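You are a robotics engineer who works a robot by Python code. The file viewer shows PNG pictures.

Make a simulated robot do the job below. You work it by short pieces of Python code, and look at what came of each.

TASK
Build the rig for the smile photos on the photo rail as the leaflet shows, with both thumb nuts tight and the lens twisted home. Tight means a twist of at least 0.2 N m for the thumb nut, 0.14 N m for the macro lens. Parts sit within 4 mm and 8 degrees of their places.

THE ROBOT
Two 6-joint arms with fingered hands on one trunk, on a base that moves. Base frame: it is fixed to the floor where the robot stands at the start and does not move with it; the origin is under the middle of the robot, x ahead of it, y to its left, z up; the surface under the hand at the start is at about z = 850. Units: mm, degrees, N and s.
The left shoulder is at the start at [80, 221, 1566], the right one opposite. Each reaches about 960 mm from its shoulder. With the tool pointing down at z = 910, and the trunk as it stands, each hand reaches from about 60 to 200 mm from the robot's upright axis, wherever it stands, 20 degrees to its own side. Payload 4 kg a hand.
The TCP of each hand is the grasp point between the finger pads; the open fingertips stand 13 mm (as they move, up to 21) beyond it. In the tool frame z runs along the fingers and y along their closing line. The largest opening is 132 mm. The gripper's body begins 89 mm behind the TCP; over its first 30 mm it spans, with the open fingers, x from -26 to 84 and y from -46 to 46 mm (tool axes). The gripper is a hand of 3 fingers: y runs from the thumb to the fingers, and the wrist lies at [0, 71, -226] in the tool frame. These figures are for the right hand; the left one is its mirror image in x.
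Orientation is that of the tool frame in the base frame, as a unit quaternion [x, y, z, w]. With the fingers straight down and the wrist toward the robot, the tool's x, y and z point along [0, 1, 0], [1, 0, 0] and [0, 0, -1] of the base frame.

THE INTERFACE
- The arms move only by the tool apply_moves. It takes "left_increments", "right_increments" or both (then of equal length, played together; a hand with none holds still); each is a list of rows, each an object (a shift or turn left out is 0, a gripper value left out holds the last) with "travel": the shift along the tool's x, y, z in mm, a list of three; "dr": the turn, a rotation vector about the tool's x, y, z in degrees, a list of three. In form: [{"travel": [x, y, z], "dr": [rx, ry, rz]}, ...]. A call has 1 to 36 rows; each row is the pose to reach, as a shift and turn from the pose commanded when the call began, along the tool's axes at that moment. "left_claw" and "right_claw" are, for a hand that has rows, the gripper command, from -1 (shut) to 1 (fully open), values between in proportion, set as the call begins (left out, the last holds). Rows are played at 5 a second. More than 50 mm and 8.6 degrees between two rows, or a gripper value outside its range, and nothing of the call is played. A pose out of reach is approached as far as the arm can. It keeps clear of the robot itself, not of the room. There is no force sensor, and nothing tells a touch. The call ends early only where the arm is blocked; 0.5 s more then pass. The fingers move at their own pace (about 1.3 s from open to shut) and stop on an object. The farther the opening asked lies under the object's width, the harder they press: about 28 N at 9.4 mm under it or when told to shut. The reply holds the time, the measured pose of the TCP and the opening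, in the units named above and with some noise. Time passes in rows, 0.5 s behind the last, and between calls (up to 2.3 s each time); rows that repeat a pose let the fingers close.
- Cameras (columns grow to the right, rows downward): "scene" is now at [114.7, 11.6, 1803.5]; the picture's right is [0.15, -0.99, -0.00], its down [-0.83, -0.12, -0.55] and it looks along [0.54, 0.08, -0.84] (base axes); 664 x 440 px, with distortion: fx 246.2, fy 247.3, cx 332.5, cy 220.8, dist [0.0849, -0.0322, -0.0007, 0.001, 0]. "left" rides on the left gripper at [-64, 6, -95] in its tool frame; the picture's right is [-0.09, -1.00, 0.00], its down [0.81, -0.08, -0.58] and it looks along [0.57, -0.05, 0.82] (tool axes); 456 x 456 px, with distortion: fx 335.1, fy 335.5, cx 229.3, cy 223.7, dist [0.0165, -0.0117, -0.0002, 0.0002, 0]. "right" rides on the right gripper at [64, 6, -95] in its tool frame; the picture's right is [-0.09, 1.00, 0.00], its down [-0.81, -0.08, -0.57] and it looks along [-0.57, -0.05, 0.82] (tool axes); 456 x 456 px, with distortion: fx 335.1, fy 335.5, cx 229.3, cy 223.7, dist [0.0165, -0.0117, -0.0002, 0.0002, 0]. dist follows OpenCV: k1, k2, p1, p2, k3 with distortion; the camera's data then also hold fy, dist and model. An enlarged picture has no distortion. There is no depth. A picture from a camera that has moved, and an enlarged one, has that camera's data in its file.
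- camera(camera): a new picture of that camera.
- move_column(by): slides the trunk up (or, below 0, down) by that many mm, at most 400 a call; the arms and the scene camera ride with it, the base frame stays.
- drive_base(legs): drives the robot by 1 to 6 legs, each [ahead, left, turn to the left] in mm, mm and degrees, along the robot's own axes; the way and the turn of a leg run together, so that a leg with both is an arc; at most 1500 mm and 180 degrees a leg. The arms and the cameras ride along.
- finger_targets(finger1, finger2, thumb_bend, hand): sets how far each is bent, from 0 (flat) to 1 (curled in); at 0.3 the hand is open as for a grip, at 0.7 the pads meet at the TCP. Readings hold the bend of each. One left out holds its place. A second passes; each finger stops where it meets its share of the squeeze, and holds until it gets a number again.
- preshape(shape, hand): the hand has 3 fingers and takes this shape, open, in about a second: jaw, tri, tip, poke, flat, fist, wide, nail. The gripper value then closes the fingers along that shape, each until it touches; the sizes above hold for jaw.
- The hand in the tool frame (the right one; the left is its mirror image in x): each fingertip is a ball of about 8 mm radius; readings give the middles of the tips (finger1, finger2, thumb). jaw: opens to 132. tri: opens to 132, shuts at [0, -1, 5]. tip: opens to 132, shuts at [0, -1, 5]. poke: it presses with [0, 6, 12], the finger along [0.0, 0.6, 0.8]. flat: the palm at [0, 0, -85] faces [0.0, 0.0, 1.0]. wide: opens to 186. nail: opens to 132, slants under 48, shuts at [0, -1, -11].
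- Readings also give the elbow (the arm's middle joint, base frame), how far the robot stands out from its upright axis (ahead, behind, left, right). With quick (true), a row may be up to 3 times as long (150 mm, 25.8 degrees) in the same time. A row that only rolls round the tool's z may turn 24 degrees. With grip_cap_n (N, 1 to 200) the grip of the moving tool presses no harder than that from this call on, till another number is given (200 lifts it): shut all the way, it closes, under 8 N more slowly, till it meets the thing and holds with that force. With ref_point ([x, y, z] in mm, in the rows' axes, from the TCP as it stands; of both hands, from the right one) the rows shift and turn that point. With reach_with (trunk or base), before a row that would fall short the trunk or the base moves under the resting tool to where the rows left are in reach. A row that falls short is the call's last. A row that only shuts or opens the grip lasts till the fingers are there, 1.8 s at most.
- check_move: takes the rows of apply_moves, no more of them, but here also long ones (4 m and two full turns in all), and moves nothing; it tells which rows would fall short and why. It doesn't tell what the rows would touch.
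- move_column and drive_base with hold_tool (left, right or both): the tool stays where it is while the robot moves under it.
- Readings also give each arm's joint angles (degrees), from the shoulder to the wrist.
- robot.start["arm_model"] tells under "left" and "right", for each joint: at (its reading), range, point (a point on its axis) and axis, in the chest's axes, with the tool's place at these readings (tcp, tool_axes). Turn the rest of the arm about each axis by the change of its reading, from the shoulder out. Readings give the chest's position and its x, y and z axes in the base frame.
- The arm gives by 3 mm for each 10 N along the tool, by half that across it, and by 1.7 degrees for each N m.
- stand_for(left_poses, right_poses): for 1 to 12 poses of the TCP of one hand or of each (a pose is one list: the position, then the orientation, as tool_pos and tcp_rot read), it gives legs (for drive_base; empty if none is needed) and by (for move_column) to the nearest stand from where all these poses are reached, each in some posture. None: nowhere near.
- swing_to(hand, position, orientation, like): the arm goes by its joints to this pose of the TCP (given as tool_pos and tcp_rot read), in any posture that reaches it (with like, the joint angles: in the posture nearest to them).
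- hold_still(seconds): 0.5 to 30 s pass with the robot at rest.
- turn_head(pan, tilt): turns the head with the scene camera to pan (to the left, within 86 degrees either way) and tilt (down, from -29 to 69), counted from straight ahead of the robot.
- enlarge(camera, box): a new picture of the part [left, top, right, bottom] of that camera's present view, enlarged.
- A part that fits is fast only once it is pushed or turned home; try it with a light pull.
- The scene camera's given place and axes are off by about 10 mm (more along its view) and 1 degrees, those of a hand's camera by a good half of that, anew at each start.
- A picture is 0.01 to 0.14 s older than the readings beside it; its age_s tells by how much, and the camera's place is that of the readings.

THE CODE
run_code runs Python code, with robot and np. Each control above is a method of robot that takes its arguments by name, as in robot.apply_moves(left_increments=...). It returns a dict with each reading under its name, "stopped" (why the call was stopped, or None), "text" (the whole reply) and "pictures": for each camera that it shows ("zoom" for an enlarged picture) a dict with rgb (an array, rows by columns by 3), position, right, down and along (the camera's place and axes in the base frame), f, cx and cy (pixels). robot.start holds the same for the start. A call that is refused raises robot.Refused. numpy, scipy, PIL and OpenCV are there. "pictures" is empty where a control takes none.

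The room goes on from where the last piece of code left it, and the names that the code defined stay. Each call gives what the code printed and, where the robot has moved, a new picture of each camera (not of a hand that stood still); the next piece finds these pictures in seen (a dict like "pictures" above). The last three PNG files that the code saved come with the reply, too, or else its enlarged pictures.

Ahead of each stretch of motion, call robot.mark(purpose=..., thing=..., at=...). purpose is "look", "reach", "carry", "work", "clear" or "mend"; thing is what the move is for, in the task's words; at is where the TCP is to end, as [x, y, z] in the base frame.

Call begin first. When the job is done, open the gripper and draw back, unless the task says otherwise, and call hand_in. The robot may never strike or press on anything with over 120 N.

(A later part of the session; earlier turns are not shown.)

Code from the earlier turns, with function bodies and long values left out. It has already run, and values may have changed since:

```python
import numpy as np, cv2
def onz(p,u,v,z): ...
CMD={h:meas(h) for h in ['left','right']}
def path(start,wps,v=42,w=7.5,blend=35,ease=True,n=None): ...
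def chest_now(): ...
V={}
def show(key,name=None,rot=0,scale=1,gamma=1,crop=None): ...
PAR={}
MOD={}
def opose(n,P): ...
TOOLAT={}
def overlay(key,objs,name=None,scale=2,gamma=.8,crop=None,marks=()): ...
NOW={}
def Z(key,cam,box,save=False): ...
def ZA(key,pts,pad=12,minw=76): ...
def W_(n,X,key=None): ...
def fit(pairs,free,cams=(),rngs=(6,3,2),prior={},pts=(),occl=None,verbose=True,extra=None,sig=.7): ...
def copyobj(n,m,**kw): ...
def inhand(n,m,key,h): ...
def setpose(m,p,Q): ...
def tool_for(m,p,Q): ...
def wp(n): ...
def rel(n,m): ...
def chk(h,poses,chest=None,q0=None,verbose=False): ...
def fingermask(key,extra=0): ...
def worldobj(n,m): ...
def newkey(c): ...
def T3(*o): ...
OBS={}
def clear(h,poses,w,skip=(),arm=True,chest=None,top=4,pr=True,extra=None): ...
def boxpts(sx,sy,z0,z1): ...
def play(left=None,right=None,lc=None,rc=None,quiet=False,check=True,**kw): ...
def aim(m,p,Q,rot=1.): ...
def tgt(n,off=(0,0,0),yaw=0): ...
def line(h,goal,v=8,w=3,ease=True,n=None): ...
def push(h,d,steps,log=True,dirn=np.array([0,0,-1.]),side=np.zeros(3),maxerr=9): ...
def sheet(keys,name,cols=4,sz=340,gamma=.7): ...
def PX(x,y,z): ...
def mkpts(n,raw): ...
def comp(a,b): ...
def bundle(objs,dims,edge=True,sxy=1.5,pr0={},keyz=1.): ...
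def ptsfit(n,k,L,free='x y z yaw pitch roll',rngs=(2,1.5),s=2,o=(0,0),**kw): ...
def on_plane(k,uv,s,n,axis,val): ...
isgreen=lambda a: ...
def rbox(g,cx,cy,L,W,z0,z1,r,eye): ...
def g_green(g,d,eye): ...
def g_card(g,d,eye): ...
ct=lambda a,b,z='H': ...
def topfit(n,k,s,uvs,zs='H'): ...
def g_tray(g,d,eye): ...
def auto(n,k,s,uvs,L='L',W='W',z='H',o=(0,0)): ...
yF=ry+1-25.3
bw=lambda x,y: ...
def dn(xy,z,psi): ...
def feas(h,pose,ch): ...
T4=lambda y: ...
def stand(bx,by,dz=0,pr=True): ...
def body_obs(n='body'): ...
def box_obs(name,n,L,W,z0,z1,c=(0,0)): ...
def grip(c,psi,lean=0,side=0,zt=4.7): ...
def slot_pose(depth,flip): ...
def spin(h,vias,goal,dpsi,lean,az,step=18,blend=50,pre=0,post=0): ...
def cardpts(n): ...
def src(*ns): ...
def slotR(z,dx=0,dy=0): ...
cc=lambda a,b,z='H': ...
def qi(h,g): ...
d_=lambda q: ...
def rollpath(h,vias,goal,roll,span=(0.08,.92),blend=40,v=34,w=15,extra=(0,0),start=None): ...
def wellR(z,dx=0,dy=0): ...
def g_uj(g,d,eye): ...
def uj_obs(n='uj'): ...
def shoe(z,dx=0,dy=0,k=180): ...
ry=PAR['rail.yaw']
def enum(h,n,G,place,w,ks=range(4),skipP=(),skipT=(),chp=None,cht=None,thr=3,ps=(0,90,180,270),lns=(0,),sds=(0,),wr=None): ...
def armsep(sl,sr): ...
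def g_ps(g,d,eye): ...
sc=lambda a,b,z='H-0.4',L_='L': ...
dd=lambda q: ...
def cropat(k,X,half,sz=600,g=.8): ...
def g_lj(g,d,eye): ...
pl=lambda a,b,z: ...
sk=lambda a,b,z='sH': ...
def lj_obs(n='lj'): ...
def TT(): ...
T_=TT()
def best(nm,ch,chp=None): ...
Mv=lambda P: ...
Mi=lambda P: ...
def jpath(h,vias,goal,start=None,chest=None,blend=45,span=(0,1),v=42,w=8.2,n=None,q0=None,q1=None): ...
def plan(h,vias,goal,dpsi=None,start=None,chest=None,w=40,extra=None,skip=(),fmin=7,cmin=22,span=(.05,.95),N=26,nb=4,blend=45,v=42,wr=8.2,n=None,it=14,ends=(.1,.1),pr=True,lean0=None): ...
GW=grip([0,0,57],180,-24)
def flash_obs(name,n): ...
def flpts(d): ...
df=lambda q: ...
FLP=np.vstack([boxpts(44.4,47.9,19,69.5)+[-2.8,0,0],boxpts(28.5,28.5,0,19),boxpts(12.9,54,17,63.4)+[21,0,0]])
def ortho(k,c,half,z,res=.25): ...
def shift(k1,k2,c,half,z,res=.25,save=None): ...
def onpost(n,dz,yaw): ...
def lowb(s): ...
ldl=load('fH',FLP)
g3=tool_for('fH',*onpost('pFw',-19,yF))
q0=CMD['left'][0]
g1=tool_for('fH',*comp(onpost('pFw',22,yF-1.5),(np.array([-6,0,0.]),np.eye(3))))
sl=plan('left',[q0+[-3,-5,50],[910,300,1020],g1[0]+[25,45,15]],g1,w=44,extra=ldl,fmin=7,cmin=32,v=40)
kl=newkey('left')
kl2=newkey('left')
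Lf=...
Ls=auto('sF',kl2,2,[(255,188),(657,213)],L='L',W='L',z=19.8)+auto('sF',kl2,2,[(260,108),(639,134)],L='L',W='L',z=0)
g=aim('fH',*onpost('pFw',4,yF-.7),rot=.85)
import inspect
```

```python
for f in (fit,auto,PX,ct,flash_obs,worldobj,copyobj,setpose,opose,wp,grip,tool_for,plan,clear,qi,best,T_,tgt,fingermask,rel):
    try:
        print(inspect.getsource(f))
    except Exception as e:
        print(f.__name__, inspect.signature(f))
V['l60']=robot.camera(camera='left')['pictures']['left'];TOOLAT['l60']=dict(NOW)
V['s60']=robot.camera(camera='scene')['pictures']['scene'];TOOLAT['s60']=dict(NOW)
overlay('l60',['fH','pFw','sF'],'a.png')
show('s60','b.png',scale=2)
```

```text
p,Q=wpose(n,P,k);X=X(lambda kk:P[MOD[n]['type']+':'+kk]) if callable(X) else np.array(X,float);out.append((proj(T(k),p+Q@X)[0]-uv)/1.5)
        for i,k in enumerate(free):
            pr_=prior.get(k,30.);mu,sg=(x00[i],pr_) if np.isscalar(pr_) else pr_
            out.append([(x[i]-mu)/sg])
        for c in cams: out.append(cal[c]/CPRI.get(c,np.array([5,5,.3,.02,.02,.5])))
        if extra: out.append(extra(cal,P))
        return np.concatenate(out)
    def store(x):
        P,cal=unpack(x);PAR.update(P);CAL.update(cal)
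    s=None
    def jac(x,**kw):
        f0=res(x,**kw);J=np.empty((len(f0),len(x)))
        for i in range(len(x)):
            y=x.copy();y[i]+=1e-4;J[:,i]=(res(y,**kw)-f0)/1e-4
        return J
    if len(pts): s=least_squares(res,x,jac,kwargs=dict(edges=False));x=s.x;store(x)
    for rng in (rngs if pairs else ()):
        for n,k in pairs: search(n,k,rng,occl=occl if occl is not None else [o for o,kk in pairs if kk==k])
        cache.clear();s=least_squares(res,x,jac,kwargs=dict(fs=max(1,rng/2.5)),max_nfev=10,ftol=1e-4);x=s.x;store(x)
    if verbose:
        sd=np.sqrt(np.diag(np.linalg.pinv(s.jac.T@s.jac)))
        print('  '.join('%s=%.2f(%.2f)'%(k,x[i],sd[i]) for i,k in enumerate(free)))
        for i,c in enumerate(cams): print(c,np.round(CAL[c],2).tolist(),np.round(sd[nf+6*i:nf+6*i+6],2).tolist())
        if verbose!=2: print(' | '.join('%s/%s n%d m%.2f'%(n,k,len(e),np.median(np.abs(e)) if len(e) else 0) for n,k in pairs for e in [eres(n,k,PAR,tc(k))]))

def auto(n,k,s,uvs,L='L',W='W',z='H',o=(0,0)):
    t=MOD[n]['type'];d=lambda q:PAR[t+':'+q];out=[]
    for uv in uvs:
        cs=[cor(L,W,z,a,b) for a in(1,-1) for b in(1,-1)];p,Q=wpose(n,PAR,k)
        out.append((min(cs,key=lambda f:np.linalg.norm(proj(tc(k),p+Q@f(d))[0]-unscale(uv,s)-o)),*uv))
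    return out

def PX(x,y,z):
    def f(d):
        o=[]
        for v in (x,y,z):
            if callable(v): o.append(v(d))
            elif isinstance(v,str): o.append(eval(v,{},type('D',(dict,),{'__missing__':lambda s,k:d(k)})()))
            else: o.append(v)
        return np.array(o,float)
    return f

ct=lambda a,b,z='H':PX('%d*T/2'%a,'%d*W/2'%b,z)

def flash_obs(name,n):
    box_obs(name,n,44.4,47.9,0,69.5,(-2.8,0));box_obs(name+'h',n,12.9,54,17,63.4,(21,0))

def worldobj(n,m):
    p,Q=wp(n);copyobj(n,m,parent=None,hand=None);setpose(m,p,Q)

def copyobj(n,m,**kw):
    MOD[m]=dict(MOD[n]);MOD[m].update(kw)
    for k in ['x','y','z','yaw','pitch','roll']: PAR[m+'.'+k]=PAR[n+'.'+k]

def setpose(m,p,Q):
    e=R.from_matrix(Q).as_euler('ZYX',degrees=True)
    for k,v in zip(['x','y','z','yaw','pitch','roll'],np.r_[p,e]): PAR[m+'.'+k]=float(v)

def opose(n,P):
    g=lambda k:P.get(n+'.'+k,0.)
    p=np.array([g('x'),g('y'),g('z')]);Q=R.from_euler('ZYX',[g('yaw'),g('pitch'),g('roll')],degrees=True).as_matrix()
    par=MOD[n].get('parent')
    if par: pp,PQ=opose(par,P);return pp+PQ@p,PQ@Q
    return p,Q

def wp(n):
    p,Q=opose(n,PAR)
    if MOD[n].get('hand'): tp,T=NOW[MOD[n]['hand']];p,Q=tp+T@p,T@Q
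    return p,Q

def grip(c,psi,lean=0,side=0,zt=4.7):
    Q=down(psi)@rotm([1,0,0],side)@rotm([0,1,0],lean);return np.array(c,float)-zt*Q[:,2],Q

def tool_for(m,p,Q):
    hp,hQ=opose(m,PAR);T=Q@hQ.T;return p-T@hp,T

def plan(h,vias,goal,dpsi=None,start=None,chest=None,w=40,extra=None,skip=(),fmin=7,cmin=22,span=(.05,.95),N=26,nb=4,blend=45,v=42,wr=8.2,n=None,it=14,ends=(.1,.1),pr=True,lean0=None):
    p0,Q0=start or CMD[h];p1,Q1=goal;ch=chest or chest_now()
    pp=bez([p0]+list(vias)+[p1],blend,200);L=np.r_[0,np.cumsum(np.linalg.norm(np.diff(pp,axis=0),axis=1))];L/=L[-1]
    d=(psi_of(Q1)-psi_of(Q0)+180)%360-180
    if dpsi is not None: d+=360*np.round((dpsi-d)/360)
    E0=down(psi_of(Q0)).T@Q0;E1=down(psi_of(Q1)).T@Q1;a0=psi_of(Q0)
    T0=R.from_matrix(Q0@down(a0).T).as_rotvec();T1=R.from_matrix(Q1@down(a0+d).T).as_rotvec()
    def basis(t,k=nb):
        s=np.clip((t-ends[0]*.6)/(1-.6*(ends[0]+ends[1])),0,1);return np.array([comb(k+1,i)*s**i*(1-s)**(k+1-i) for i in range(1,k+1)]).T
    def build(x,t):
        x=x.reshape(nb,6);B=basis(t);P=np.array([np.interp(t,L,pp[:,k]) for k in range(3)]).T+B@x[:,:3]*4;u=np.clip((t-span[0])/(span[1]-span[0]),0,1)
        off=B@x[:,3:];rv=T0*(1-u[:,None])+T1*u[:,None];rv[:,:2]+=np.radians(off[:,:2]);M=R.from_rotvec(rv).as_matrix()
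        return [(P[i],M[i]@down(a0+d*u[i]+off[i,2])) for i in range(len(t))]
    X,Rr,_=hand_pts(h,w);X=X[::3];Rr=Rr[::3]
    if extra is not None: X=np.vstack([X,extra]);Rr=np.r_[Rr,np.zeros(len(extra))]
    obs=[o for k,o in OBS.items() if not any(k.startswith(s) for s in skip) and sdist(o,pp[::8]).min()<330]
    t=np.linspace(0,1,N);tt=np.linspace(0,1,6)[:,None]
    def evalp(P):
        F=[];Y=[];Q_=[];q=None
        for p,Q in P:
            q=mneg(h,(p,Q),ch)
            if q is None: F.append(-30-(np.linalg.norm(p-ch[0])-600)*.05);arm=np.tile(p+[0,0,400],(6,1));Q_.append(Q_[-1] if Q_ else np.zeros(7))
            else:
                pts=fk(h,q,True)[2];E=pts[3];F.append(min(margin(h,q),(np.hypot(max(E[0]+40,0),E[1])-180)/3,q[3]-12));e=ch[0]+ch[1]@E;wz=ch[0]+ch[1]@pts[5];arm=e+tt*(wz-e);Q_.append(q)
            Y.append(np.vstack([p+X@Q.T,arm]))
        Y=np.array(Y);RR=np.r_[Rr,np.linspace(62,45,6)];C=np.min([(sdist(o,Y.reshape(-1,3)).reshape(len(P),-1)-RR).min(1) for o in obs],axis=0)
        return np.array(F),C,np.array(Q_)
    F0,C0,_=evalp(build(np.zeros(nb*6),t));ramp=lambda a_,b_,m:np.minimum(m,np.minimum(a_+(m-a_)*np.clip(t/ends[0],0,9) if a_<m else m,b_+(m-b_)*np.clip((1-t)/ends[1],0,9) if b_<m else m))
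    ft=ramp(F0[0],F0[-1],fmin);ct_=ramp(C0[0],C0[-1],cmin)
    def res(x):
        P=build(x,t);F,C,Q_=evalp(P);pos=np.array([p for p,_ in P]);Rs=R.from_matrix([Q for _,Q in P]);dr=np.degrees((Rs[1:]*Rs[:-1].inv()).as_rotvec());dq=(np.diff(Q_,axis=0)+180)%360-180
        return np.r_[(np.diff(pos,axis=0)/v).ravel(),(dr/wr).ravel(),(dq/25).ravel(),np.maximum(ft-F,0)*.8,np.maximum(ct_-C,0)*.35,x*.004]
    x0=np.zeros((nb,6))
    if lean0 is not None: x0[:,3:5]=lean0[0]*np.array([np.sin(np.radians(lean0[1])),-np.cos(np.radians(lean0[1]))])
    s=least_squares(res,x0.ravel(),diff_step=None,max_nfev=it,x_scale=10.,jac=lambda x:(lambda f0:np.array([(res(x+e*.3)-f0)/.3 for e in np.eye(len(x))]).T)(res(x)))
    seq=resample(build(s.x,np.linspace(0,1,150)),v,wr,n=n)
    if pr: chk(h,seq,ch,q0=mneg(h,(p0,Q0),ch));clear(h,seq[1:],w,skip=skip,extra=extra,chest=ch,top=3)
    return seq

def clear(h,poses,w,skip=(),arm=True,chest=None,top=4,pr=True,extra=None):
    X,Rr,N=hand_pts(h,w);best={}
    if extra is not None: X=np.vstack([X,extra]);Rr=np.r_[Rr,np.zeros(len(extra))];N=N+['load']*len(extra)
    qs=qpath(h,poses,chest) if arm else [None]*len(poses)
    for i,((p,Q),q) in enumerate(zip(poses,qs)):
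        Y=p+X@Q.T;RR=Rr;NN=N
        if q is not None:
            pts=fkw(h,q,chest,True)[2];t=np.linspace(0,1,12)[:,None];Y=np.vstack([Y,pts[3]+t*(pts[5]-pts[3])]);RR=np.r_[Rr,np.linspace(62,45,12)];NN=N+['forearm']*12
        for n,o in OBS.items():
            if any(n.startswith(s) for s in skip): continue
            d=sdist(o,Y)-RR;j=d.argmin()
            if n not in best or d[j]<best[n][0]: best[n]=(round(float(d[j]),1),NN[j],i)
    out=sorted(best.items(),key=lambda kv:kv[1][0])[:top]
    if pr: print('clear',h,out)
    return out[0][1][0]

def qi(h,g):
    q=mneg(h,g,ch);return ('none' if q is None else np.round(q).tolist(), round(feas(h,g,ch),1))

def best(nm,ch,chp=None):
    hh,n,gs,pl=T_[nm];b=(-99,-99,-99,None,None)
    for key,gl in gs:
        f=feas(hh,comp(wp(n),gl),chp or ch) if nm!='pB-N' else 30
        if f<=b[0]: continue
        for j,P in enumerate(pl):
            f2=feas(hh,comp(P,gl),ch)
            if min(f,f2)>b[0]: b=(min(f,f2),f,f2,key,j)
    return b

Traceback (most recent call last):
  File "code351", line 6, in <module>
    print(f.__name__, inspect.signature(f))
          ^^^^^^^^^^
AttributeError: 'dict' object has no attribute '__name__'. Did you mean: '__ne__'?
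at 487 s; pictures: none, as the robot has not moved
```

```python
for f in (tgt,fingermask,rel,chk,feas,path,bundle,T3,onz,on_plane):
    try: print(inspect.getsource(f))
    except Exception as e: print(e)
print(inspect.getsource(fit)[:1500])
V['l60']=robot.camera(camera='left')['pictures']['left'];TOOLAT['l60']=dict(NOW)
V['s60']=robot.camera(camera='scene')['pictures']['scene'];TOOLAT['s60']=dict(NOW)
overlay('l60',['fH','pFw','sF'],'a.png')
show('s60','b.png',scale=2)
```

```text
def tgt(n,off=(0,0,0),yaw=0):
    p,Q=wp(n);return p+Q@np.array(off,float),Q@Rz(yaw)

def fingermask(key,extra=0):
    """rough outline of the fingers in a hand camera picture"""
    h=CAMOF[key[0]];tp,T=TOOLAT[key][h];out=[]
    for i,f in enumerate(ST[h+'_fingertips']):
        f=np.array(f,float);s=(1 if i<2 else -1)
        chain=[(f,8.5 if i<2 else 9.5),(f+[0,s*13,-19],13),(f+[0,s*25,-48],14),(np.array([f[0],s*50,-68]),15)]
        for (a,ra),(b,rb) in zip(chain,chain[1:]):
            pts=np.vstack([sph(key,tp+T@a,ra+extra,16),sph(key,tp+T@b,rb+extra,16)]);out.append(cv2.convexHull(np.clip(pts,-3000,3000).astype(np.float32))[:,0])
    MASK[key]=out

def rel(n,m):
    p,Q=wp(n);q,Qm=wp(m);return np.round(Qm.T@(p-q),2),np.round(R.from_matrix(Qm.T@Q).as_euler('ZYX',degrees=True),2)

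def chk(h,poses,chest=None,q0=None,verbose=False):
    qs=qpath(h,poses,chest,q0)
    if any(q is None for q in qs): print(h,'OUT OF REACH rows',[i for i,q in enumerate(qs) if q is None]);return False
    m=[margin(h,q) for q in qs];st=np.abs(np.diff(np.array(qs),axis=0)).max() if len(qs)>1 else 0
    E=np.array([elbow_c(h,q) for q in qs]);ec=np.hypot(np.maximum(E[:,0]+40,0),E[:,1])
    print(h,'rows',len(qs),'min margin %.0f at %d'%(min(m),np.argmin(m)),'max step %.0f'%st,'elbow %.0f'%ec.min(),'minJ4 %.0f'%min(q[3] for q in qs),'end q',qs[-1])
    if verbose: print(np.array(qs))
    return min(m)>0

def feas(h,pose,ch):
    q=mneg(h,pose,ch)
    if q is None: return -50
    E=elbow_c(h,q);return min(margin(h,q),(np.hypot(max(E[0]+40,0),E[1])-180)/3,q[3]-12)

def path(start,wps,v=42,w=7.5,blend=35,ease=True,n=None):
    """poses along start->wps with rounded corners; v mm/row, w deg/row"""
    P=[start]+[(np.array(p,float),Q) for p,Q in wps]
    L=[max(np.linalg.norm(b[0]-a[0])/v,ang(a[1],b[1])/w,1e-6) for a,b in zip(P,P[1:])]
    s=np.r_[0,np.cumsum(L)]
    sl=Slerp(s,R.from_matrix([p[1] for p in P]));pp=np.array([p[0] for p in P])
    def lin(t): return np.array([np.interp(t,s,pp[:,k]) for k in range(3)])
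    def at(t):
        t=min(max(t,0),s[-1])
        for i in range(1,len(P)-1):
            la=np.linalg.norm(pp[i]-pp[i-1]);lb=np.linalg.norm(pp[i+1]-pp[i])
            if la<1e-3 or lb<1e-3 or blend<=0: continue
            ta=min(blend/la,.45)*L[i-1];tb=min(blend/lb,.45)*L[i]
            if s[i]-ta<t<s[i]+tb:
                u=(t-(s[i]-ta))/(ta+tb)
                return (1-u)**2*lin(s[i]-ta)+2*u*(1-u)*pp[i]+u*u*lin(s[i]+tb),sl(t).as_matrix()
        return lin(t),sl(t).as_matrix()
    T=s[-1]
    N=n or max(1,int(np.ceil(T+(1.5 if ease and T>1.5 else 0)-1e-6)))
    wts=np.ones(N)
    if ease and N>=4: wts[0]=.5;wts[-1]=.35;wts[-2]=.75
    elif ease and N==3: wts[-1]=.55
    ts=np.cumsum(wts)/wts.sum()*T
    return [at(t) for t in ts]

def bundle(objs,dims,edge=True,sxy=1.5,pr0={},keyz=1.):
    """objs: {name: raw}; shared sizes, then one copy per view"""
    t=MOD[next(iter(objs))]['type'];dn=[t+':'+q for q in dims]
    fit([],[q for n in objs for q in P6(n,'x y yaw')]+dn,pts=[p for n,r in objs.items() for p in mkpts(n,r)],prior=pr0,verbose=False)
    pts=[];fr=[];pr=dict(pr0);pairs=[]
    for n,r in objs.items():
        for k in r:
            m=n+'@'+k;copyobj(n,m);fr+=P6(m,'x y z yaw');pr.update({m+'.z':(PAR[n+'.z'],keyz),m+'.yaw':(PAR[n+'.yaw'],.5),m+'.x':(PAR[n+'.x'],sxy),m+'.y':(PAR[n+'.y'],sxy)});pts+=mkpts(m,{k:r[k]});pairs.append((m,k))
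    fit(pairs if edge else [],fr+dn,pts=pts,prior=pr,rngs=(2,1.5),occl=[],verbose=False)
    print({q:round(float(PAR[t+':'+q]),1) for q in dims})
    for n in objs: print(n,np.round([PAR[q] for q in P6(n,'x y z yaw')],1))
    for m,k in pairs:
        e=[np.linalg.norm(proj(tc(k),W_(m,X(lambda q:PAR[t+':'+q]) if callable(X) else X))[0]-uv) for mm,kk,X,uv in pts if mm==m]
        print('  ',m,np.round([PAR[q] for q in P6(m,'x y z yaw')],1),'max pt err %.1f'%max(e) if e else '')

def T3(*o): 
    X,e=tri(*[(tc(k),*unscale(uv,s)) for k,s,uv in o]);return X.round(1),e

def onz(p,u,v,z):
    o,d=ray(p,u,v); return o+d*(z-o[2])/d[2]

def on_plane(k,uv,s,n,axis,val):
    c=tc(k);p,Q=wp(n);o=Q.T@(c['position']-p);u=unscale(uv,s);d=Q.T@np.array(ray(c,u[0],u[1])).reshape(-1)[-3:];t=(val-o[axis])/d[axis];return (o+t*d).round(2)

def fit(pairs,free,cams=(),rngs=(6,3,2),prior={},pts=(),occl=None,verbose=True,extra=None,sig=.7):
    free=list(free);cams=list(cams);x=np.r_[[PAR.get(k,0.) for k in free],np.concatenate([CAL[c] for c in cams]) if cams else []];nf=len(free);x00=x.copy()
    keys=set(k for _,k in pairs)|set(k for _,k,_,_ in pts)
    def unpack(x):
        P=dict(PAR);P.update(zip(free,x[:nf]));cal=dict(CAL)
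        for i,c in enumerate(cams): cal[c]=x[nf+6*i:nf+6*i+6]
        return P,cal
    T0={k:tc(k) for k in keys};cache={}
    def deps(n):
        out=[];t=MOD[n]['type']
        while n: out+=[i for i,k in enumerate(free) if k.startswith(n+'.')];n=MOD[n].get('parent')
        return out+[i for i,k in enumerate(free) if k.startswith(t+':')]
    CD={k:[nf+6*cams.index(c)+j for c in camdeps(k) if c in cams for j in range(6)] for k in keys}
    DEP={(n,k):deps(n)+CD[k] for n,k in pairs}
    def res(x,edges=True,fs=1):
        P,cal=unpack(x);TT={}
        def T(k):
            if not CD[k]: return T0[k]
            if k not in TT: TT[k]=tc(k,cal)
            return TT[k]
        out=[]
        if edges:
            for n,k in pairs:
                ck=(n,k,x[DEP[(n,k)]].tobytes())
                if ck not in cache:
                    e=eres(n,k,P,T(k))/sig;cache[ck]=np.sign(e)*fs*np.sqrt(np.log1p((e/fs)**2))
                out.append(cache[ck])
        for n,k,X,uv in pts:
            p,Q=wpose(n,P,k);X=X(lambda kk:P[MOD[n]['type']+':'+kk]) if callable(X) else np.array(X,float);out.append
at 487 s; pictures: a.png, b.png
```

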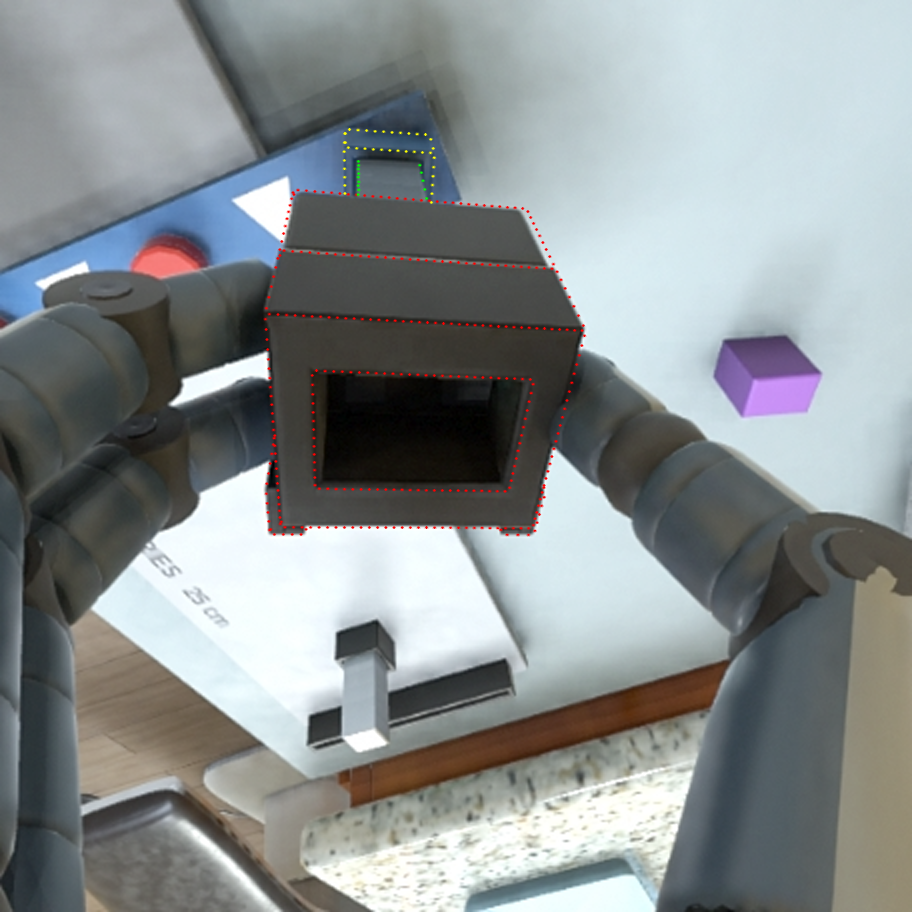

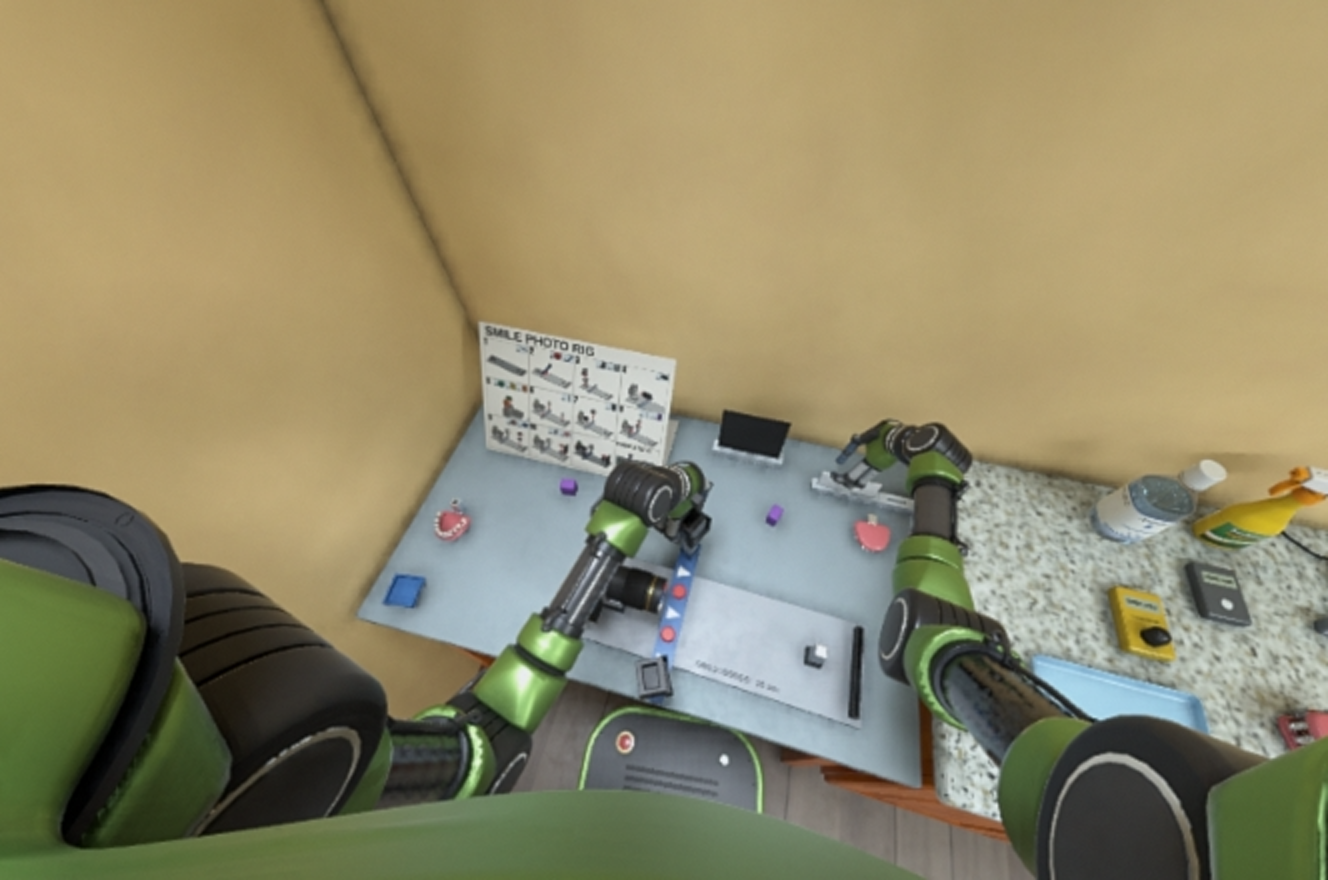

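```python
ch=chest_now()
g=aim('fH',*onpost('pFw',4,yF-.7),rot=.85);print(qi('left',g),rel('fH','pFw'))
robot.mark(purpose='carry',thing='far flash',at=[float(v) for v in g[0]])
play(left=line('left',g,v=6))
print(rel('fH','pFw'),wp('fH')[0],[PAR['pFw.'+k] for k in ('x','y','z','yaw','pitch','roll')])
V['l61']=robot.camera(camera='left')['pictures']['left'];TOOLAT['l61']=dict(NOW)
Z('l61z','left',[110,30,330,250])
overlay('l61z',['fH','pFw','sF'],'a.png')
show('l61z','b.png',scale=2,gamma=.7)
```

```text
([-22.0, -5.0, 0.0, 104.0, 13.0, -54.0, 168.0], 4.0) (array([ 1. ,  5.5, 88.6]), array([-91.5,  -0. ,   0.3]))
left pos [ 830.3   55.9 1005.6] err [-2.6 -0.3 -0.1] rot err [-0.13, -0.21, -0.19] w 43.9 t 488.9
(array([-1.2, -0.2, 72. ]), array([-91.1,   0. ,   0.2])) [827.1  51.6 943.5] [828.1213429840841, 51.0712424179737, 871.5413695750165, -36.83516181929232, 0.0, 0.0]
at 489 s; pictures: scene, left, a.png, b.png
```

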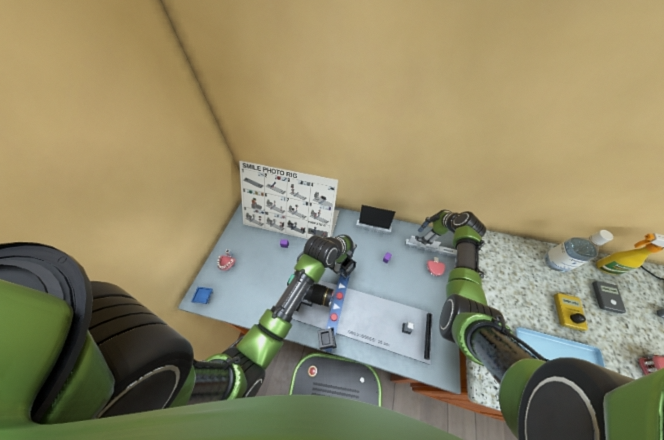

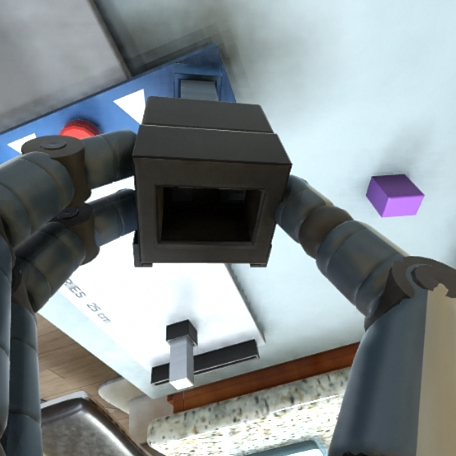

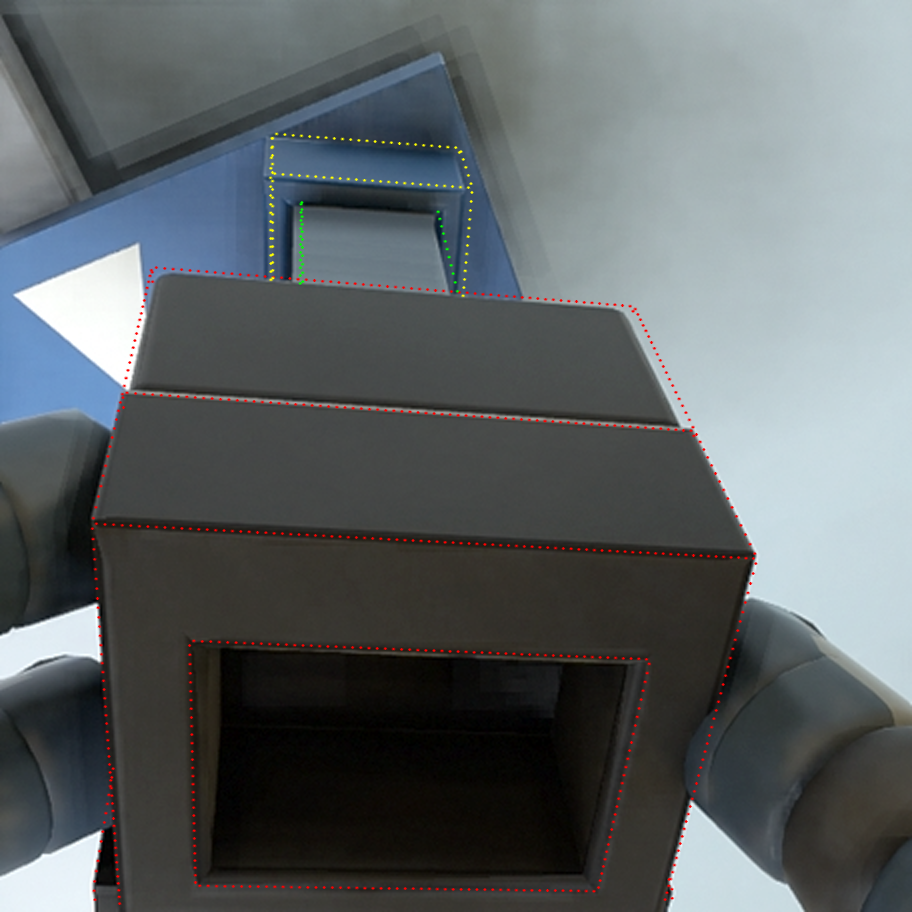

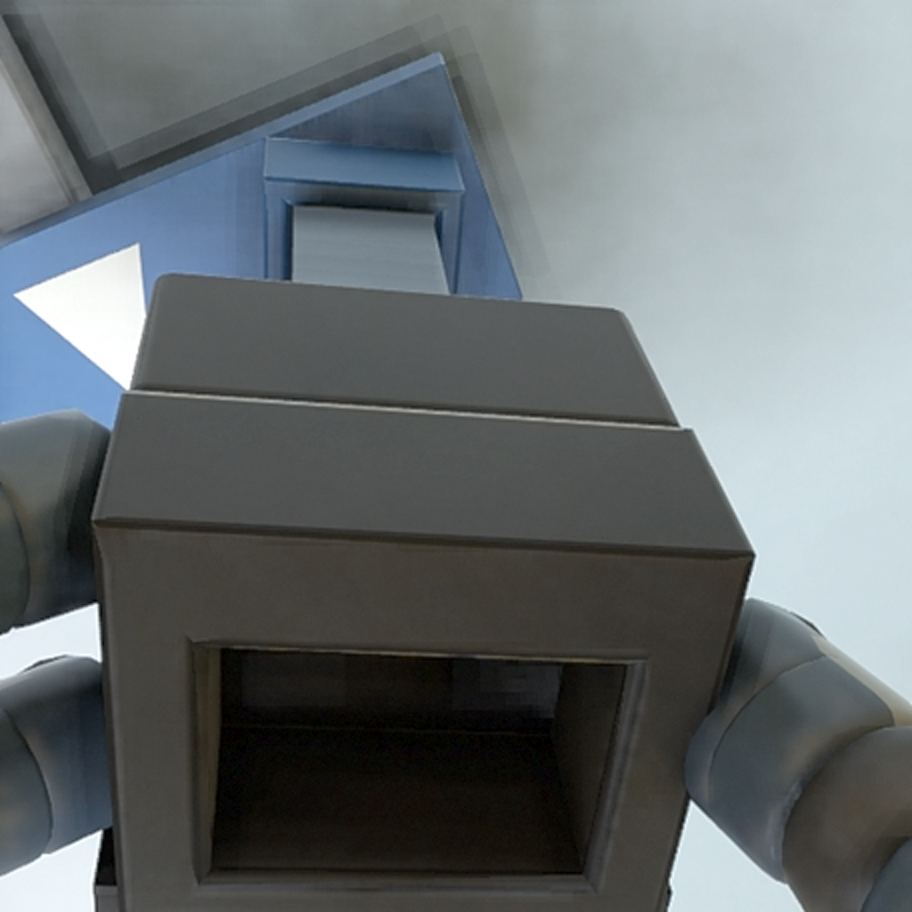

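```python
robot.mark(purpose='carry',thing='far flash',at=[float(v) for v in CMD['left'][0]-[0,0,24]])
push('left',None,[9],side=np.array([.2,0,0]),maxerr=2.5)
print(rel('fH','pFw'),wp('fH')[0])
Z('l62z','left',[110,30,330,250])
overlay('l62z',['fH','pFw','sF'],'a.png')
```

```text
cmd 996.7 meas 996.7 give -0.0 err [-2.2 -0.9 -0. ] w 43.9 [[-12.1, 30.2, 4.4], [11.4, 30.3, 5.7], [0.1, -29.4, 2.8]]
(array([-0.2, -0.2, 63. ]), array([-91. ,   0.1,   0.3])) [827.8  51.  934.5]
at 490 s; pictures: scene, left, a.png
```

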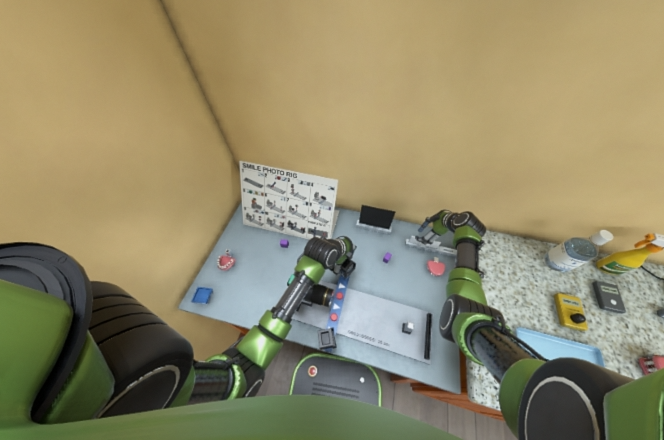

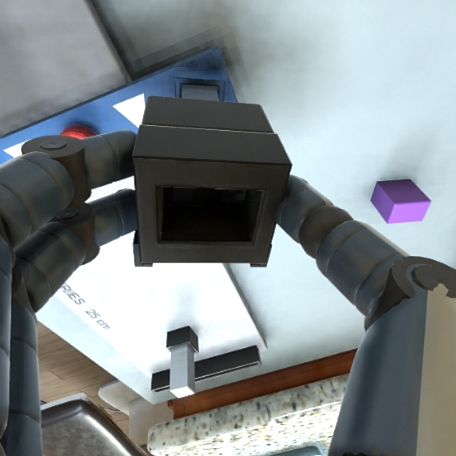

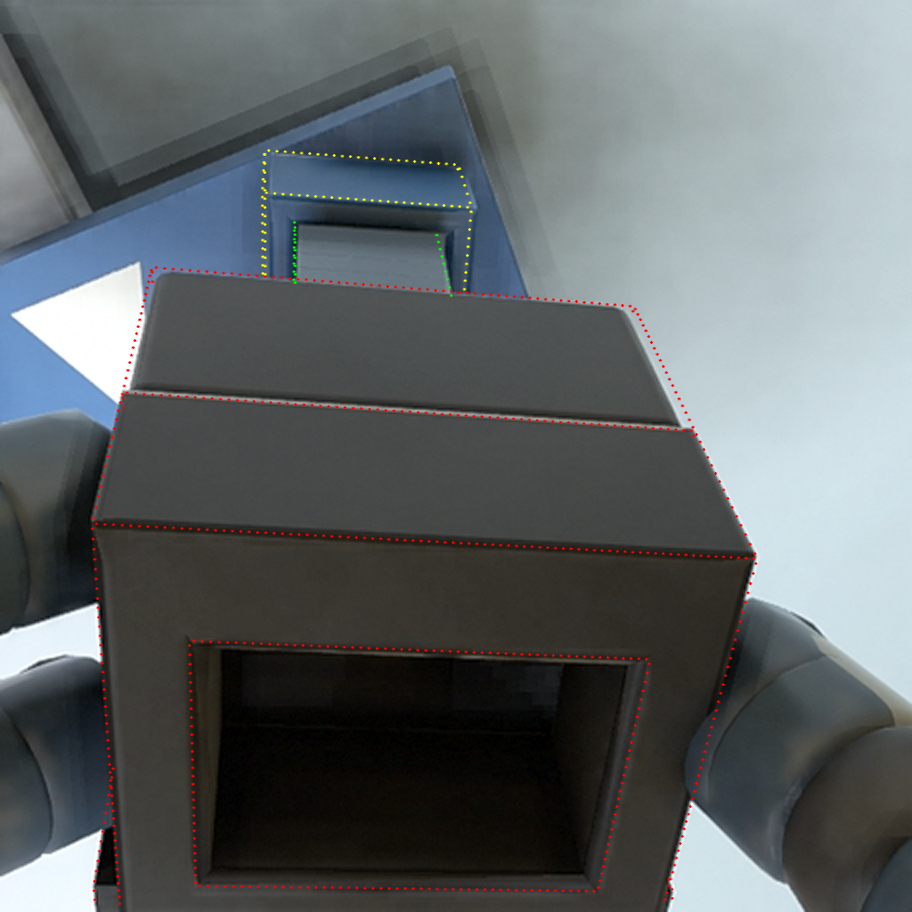

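```python
push('left',None,[14.5],maxerr=2.5)
print(rel('fH','pFw'),wp('fH')[0])
Z('l63z','left',[110,30,330,250])
overlay('l63z',['fH','pFw','sF'],'a.png')
```

```text
cmd 982.2 meas 984.5 give 2.3 err [-0.1 -0.1  2.3] w 43.9 [[-12.1, 30.2, 4.4], [11.4, 30.3, 5.7], [0.1, -29.4, 2.8]]
(array([ 1.1,  1.7, 50.8]), array([-91.1,   0.1,   0.4])) [830.   51.8 922.4]
at 491 s; pictures: scene, left, a.png
```

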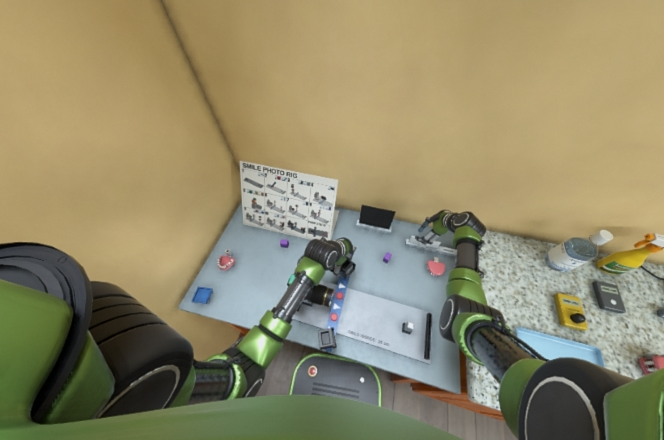

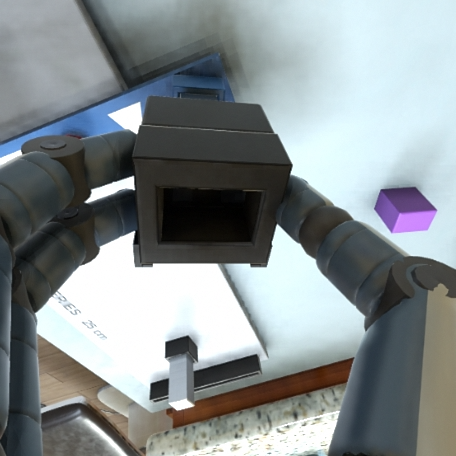

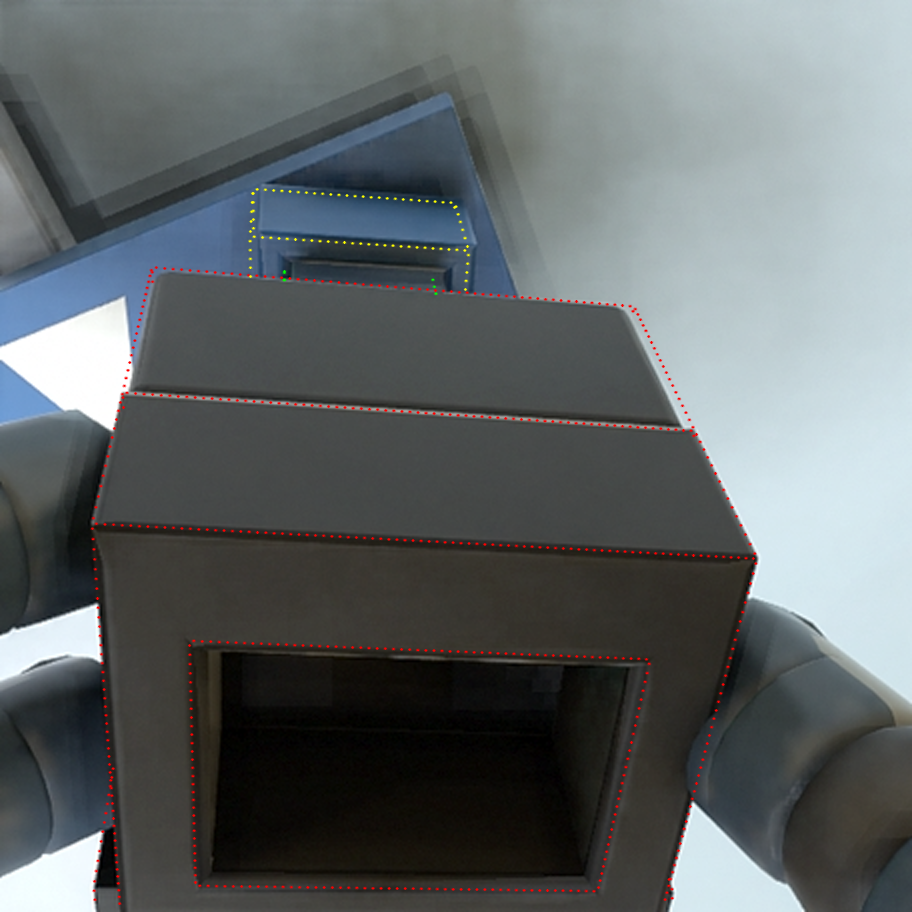

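```python
worldobj('fH','flF');PAR['flF.x'],PAR['flF.y']=(onpost('pFw',0,yF)[0][:2]);PAR['flF.pitch']=PAR['flF.roll']=0;PAR['flF.z']=922.
flash_obs('flashF','flF')
V['r60']=robot.camera(camera='right')['pictures']['right'];TOOLAT['r60']=dict(NOW)
overlay('r60',['wh1','wh2','cst'],'a.png')
ZA('r60w',np.array([W_('wh1',[a,b,c]) for a in(-3,3) for b in (-25,25) for c in (15,67)]))
overlay('r60w',['wh1'],'b.png');show('r60w','c.png',scale=2,gamma=1.3)
print(MOD['wh1'],{k:round(v,1) for k,v in PAR.items() if k.startswith('wh') or k.startswith(MOD['wh1']['type']+':')},GW)
print(list(OBS.keys()))
```

```text
{'type': 'wh', 'fn': <function g_card at 0x7f06d1414ea0>} {'wh1.x': 1000.9, 'wh1.y': -248.8, 'wh1.z': 850.8, 'wh1.yaw': -11.0, 'wh1.pitch': 0.0, 'wh1.roll': 0.0, 'wh:T': np.float64(4.1), 'wh:W': np.float64(47.3), 'wh:H': np.float64(65.8), 'wh2.x': 987.2, 'wh2.y': -317.2, 'wh2.z': 850.8, 'wh2.yaw': -11.1, 'wh2.pitch': 0.0, 'wh2.roll': 0.0, 'wh1@r27c.x': np.float64(999.3), 'wh1@r27c.y': np.float64(-246.8), 'wh1@r27c.z': np.float64(853.2), 'wh1@r27c.yaw': np.float64(-11.0), 'wh1@r27c.pitch': 0.0, 'wh1@r27c.roll': 0.0, 'wh1@s42c.x': np.float64(1000.0), 'wh1@s42c.y': np.float64(-247.0), 'wh1@s42c.z': np.float64(853.6), 'wh1@s42c.yaw': np.float64(-11.0), 'wh1@s42c.pitch': 0.0, 'wh1@s42c.roll': 0.0, 'wh2@r27c.x': np.float64(985.8), 'wh2@r27c.y': np.float64(-315.1), 'wh2@r27c.z': np.float64(853.0), 'wh2@r27c.yaw': np.float64(-11.1), 'wh2@r27c.pitch': 0.0, 'wh2@r27c.roll': 0.0, 'wh2@s42c.x': np.float64(986.4), 'wh2@s42c.y': np.float64(-315.5), 'wh2@s42c.z': np.float64(853.7), 'wh2@s42c.yaw': np.float64(-11.2), 'wh2@s42c.pitch': 0.0, 'wh2@s42c.roll': 0.0} (array([-0. , -1.9, 61.3]), array([[-0. , -1. ,  0. ],
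       [-0.9,  0. ,  0.4],
       [-0.4,  0. , -0.9]]))
['table', 'backdrop', 'bstand', 'purR', 'body', 'ujaw', 'ljaw', 'leaflet', 'wallB', 'wallL', 'counter', 'riser', 'bodyhump', 'g_rail', 'g_bar', 'g_bsF', 'g_nutF', 'g_bsN', 'g_nutN', 'g_ms', 'g_slot', 'bodymain', 'bodyshoe', 'bodyeye', 'bodyring', 'bodyhump2', 'bodyhump3', 'bodylens', 'cstand', 'wh1', 'wh2', 'tray', 'purL', 'yelW', 'orgW', 'ujaw2', 'ujaw3', 'ujaw4', 'ujaw5', 'gW', 'postF', 'ljaw2', 'ljaw3', 'ljaw4', 'ljaw5', 'ljaw6', 'ljaw7', 'postM', 'postN', 'flashN', 'flashNh', 'flashF', 'flashFh']
at 491 s; pictures: a.png, b.png, c.png
```

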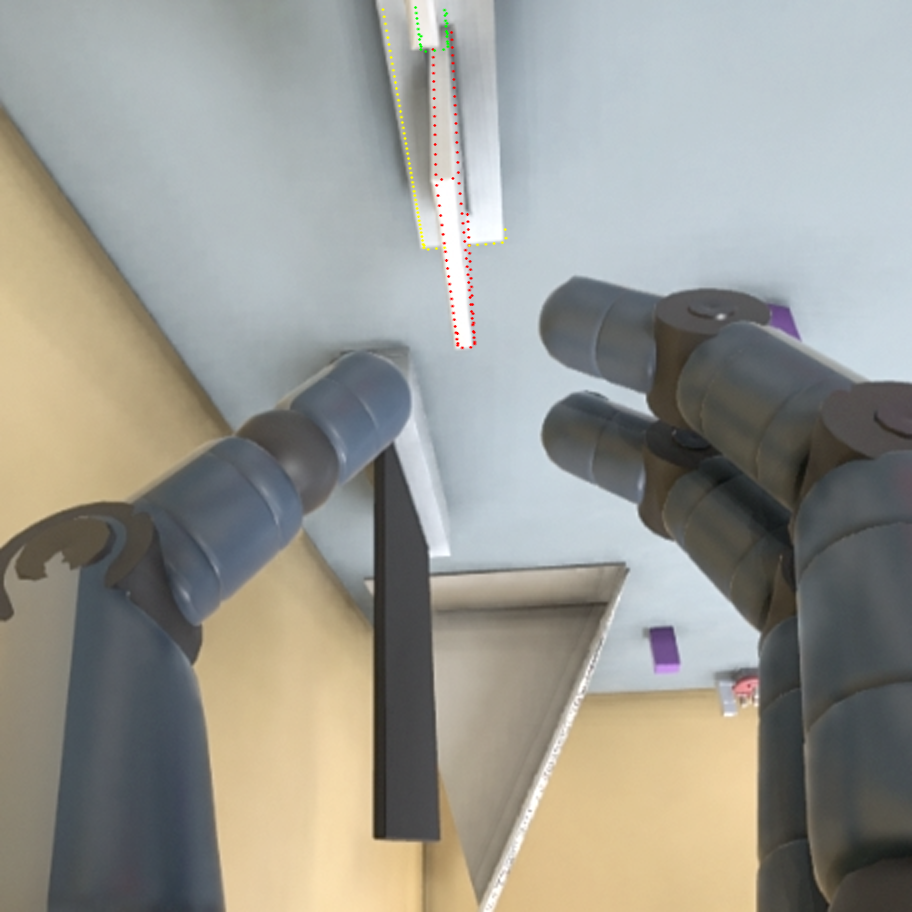

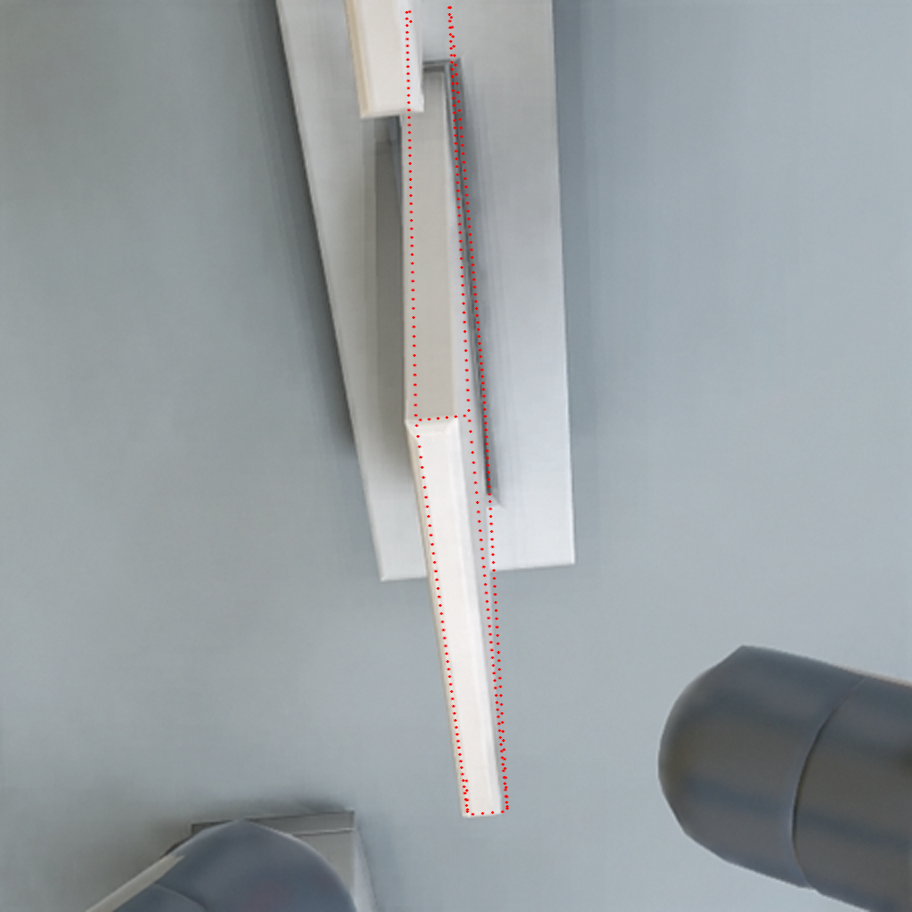

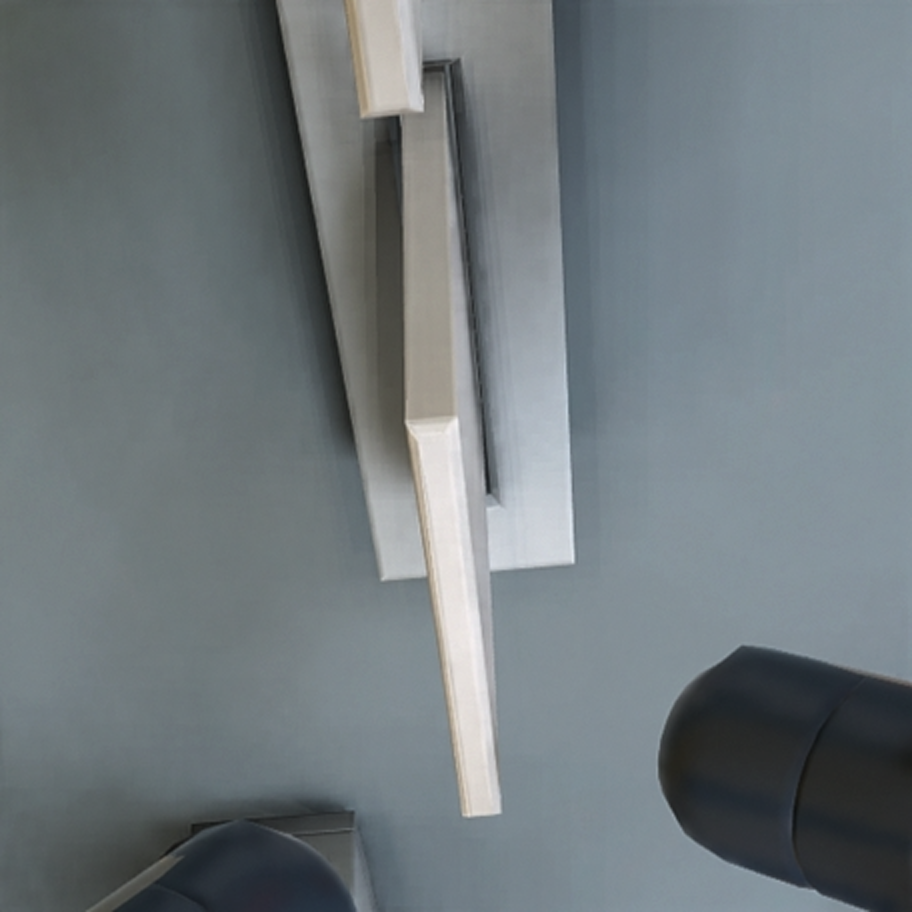

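```python
L=auto('wh1','r60w',2,[(406,419),(457,416),(461,817),(500,815)],'T','W','H')
ptsfit('wh1','r60w',L,'x y yaw',rngs=None,prior={'wh1.yaw':1.5})
gR=comp(wp('wh1'),GW);print(gR[0],qi('right',gR))
sR=line('right',gR,v=12);clear('right',sR,24,skip=('wh1',))
# left hand: open, rise, and go to the left purple battery
print(wp('purL'),wp('flN'))
for ps in (0,180):
  for ln in (40,):
    G=grip([0,0,24],ps,ln,-6)
    for yw in (0,180):
        print(ps,ln,yw,qi('left',comp(wp('purL'),G)),[qi('left',comp(tgt(n,(-2.9,0,47.9),90+yw),G)) for n in('flN','flF')])
print({k:round(v,1) for k,v in PAR.items() if k.startswith(MOD['purL']['type']+':')})
```

```text
wh1.x=1001.62(0.14)  wh1.y=-248.91(0.16)  wh1.yaw=-10.94(0.32)

[1001.3 -250.8  912.1] ([15.0, 28.0, 0.0, 41.0, 42.0, -37.0, 154.0], 18.3)
clear right [('cstand', (23.4, 'f0', 4)), ('wh2', (28.3, 'f1', 4)), ('table', (44.1, 'f0', 4)), ('ujaw', (55.5, 'f1', 4))]
(array([963.5, 324. , 850.4]), array([[ 0., -1.,  0.],
       [ 1.,  0.,  0.],
       [ 0.,  0.,  1.]])) (array([583.5, 103.2, 920.3]), array([[ 0.2,  1. ,  0. ],
       [-1. ,  0.2, -0. ],
       [-0. ,  0. ,  1. ]]))
0 40 0 ('none', -50) [([-52.0, -1.0, 0.0, 92.0, 29.0, -132.0, 97.0], -17.3), ([-45.0, 19.0, 0.0, 66.0, -27.0, -127.0, 20.0], -12.4)]
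0 40 180 ('none', -50) [([-42.0, -49.0, 0.0, 122.0, -30.0, -29.0, -84.0], 17.4), ([-7.0, 8.0, 0.0, 81.0, 47.0, -72.0, 162.0], 10.1)]
180 40 0 ([3.0, 2.0, 0.0, 68.0, -53.0, -46.0, -44.0], np.float64(32.5)) [([-42.0, -49.0, 0.0, 122.0, -30.0, -29.0, -84.0], 17.4), ([-7.0, 8.0, 0.0, 81.0, 47.0, -72.0, 162.0], 10.1)]
180 40 180 ([3.0, 2.0, 0.0, 68.0, -53.0, -46.0, -44.0], np.float64(32.5)) [([-52.0, -1.0, 0.0, 92.0, 29.0, -132.0, 97.0], -17.3), ([-45.0, 19.0, 0.0, 66.0, -27.0, -127.0, 20.0], -12.4)]
{'purple:L': np.float64(31.9), 'purple:W': np.float64(21.9), 'purple:H': np.float64(34.0)}
at 491 s; pictures: none, as the robot has not moved
```

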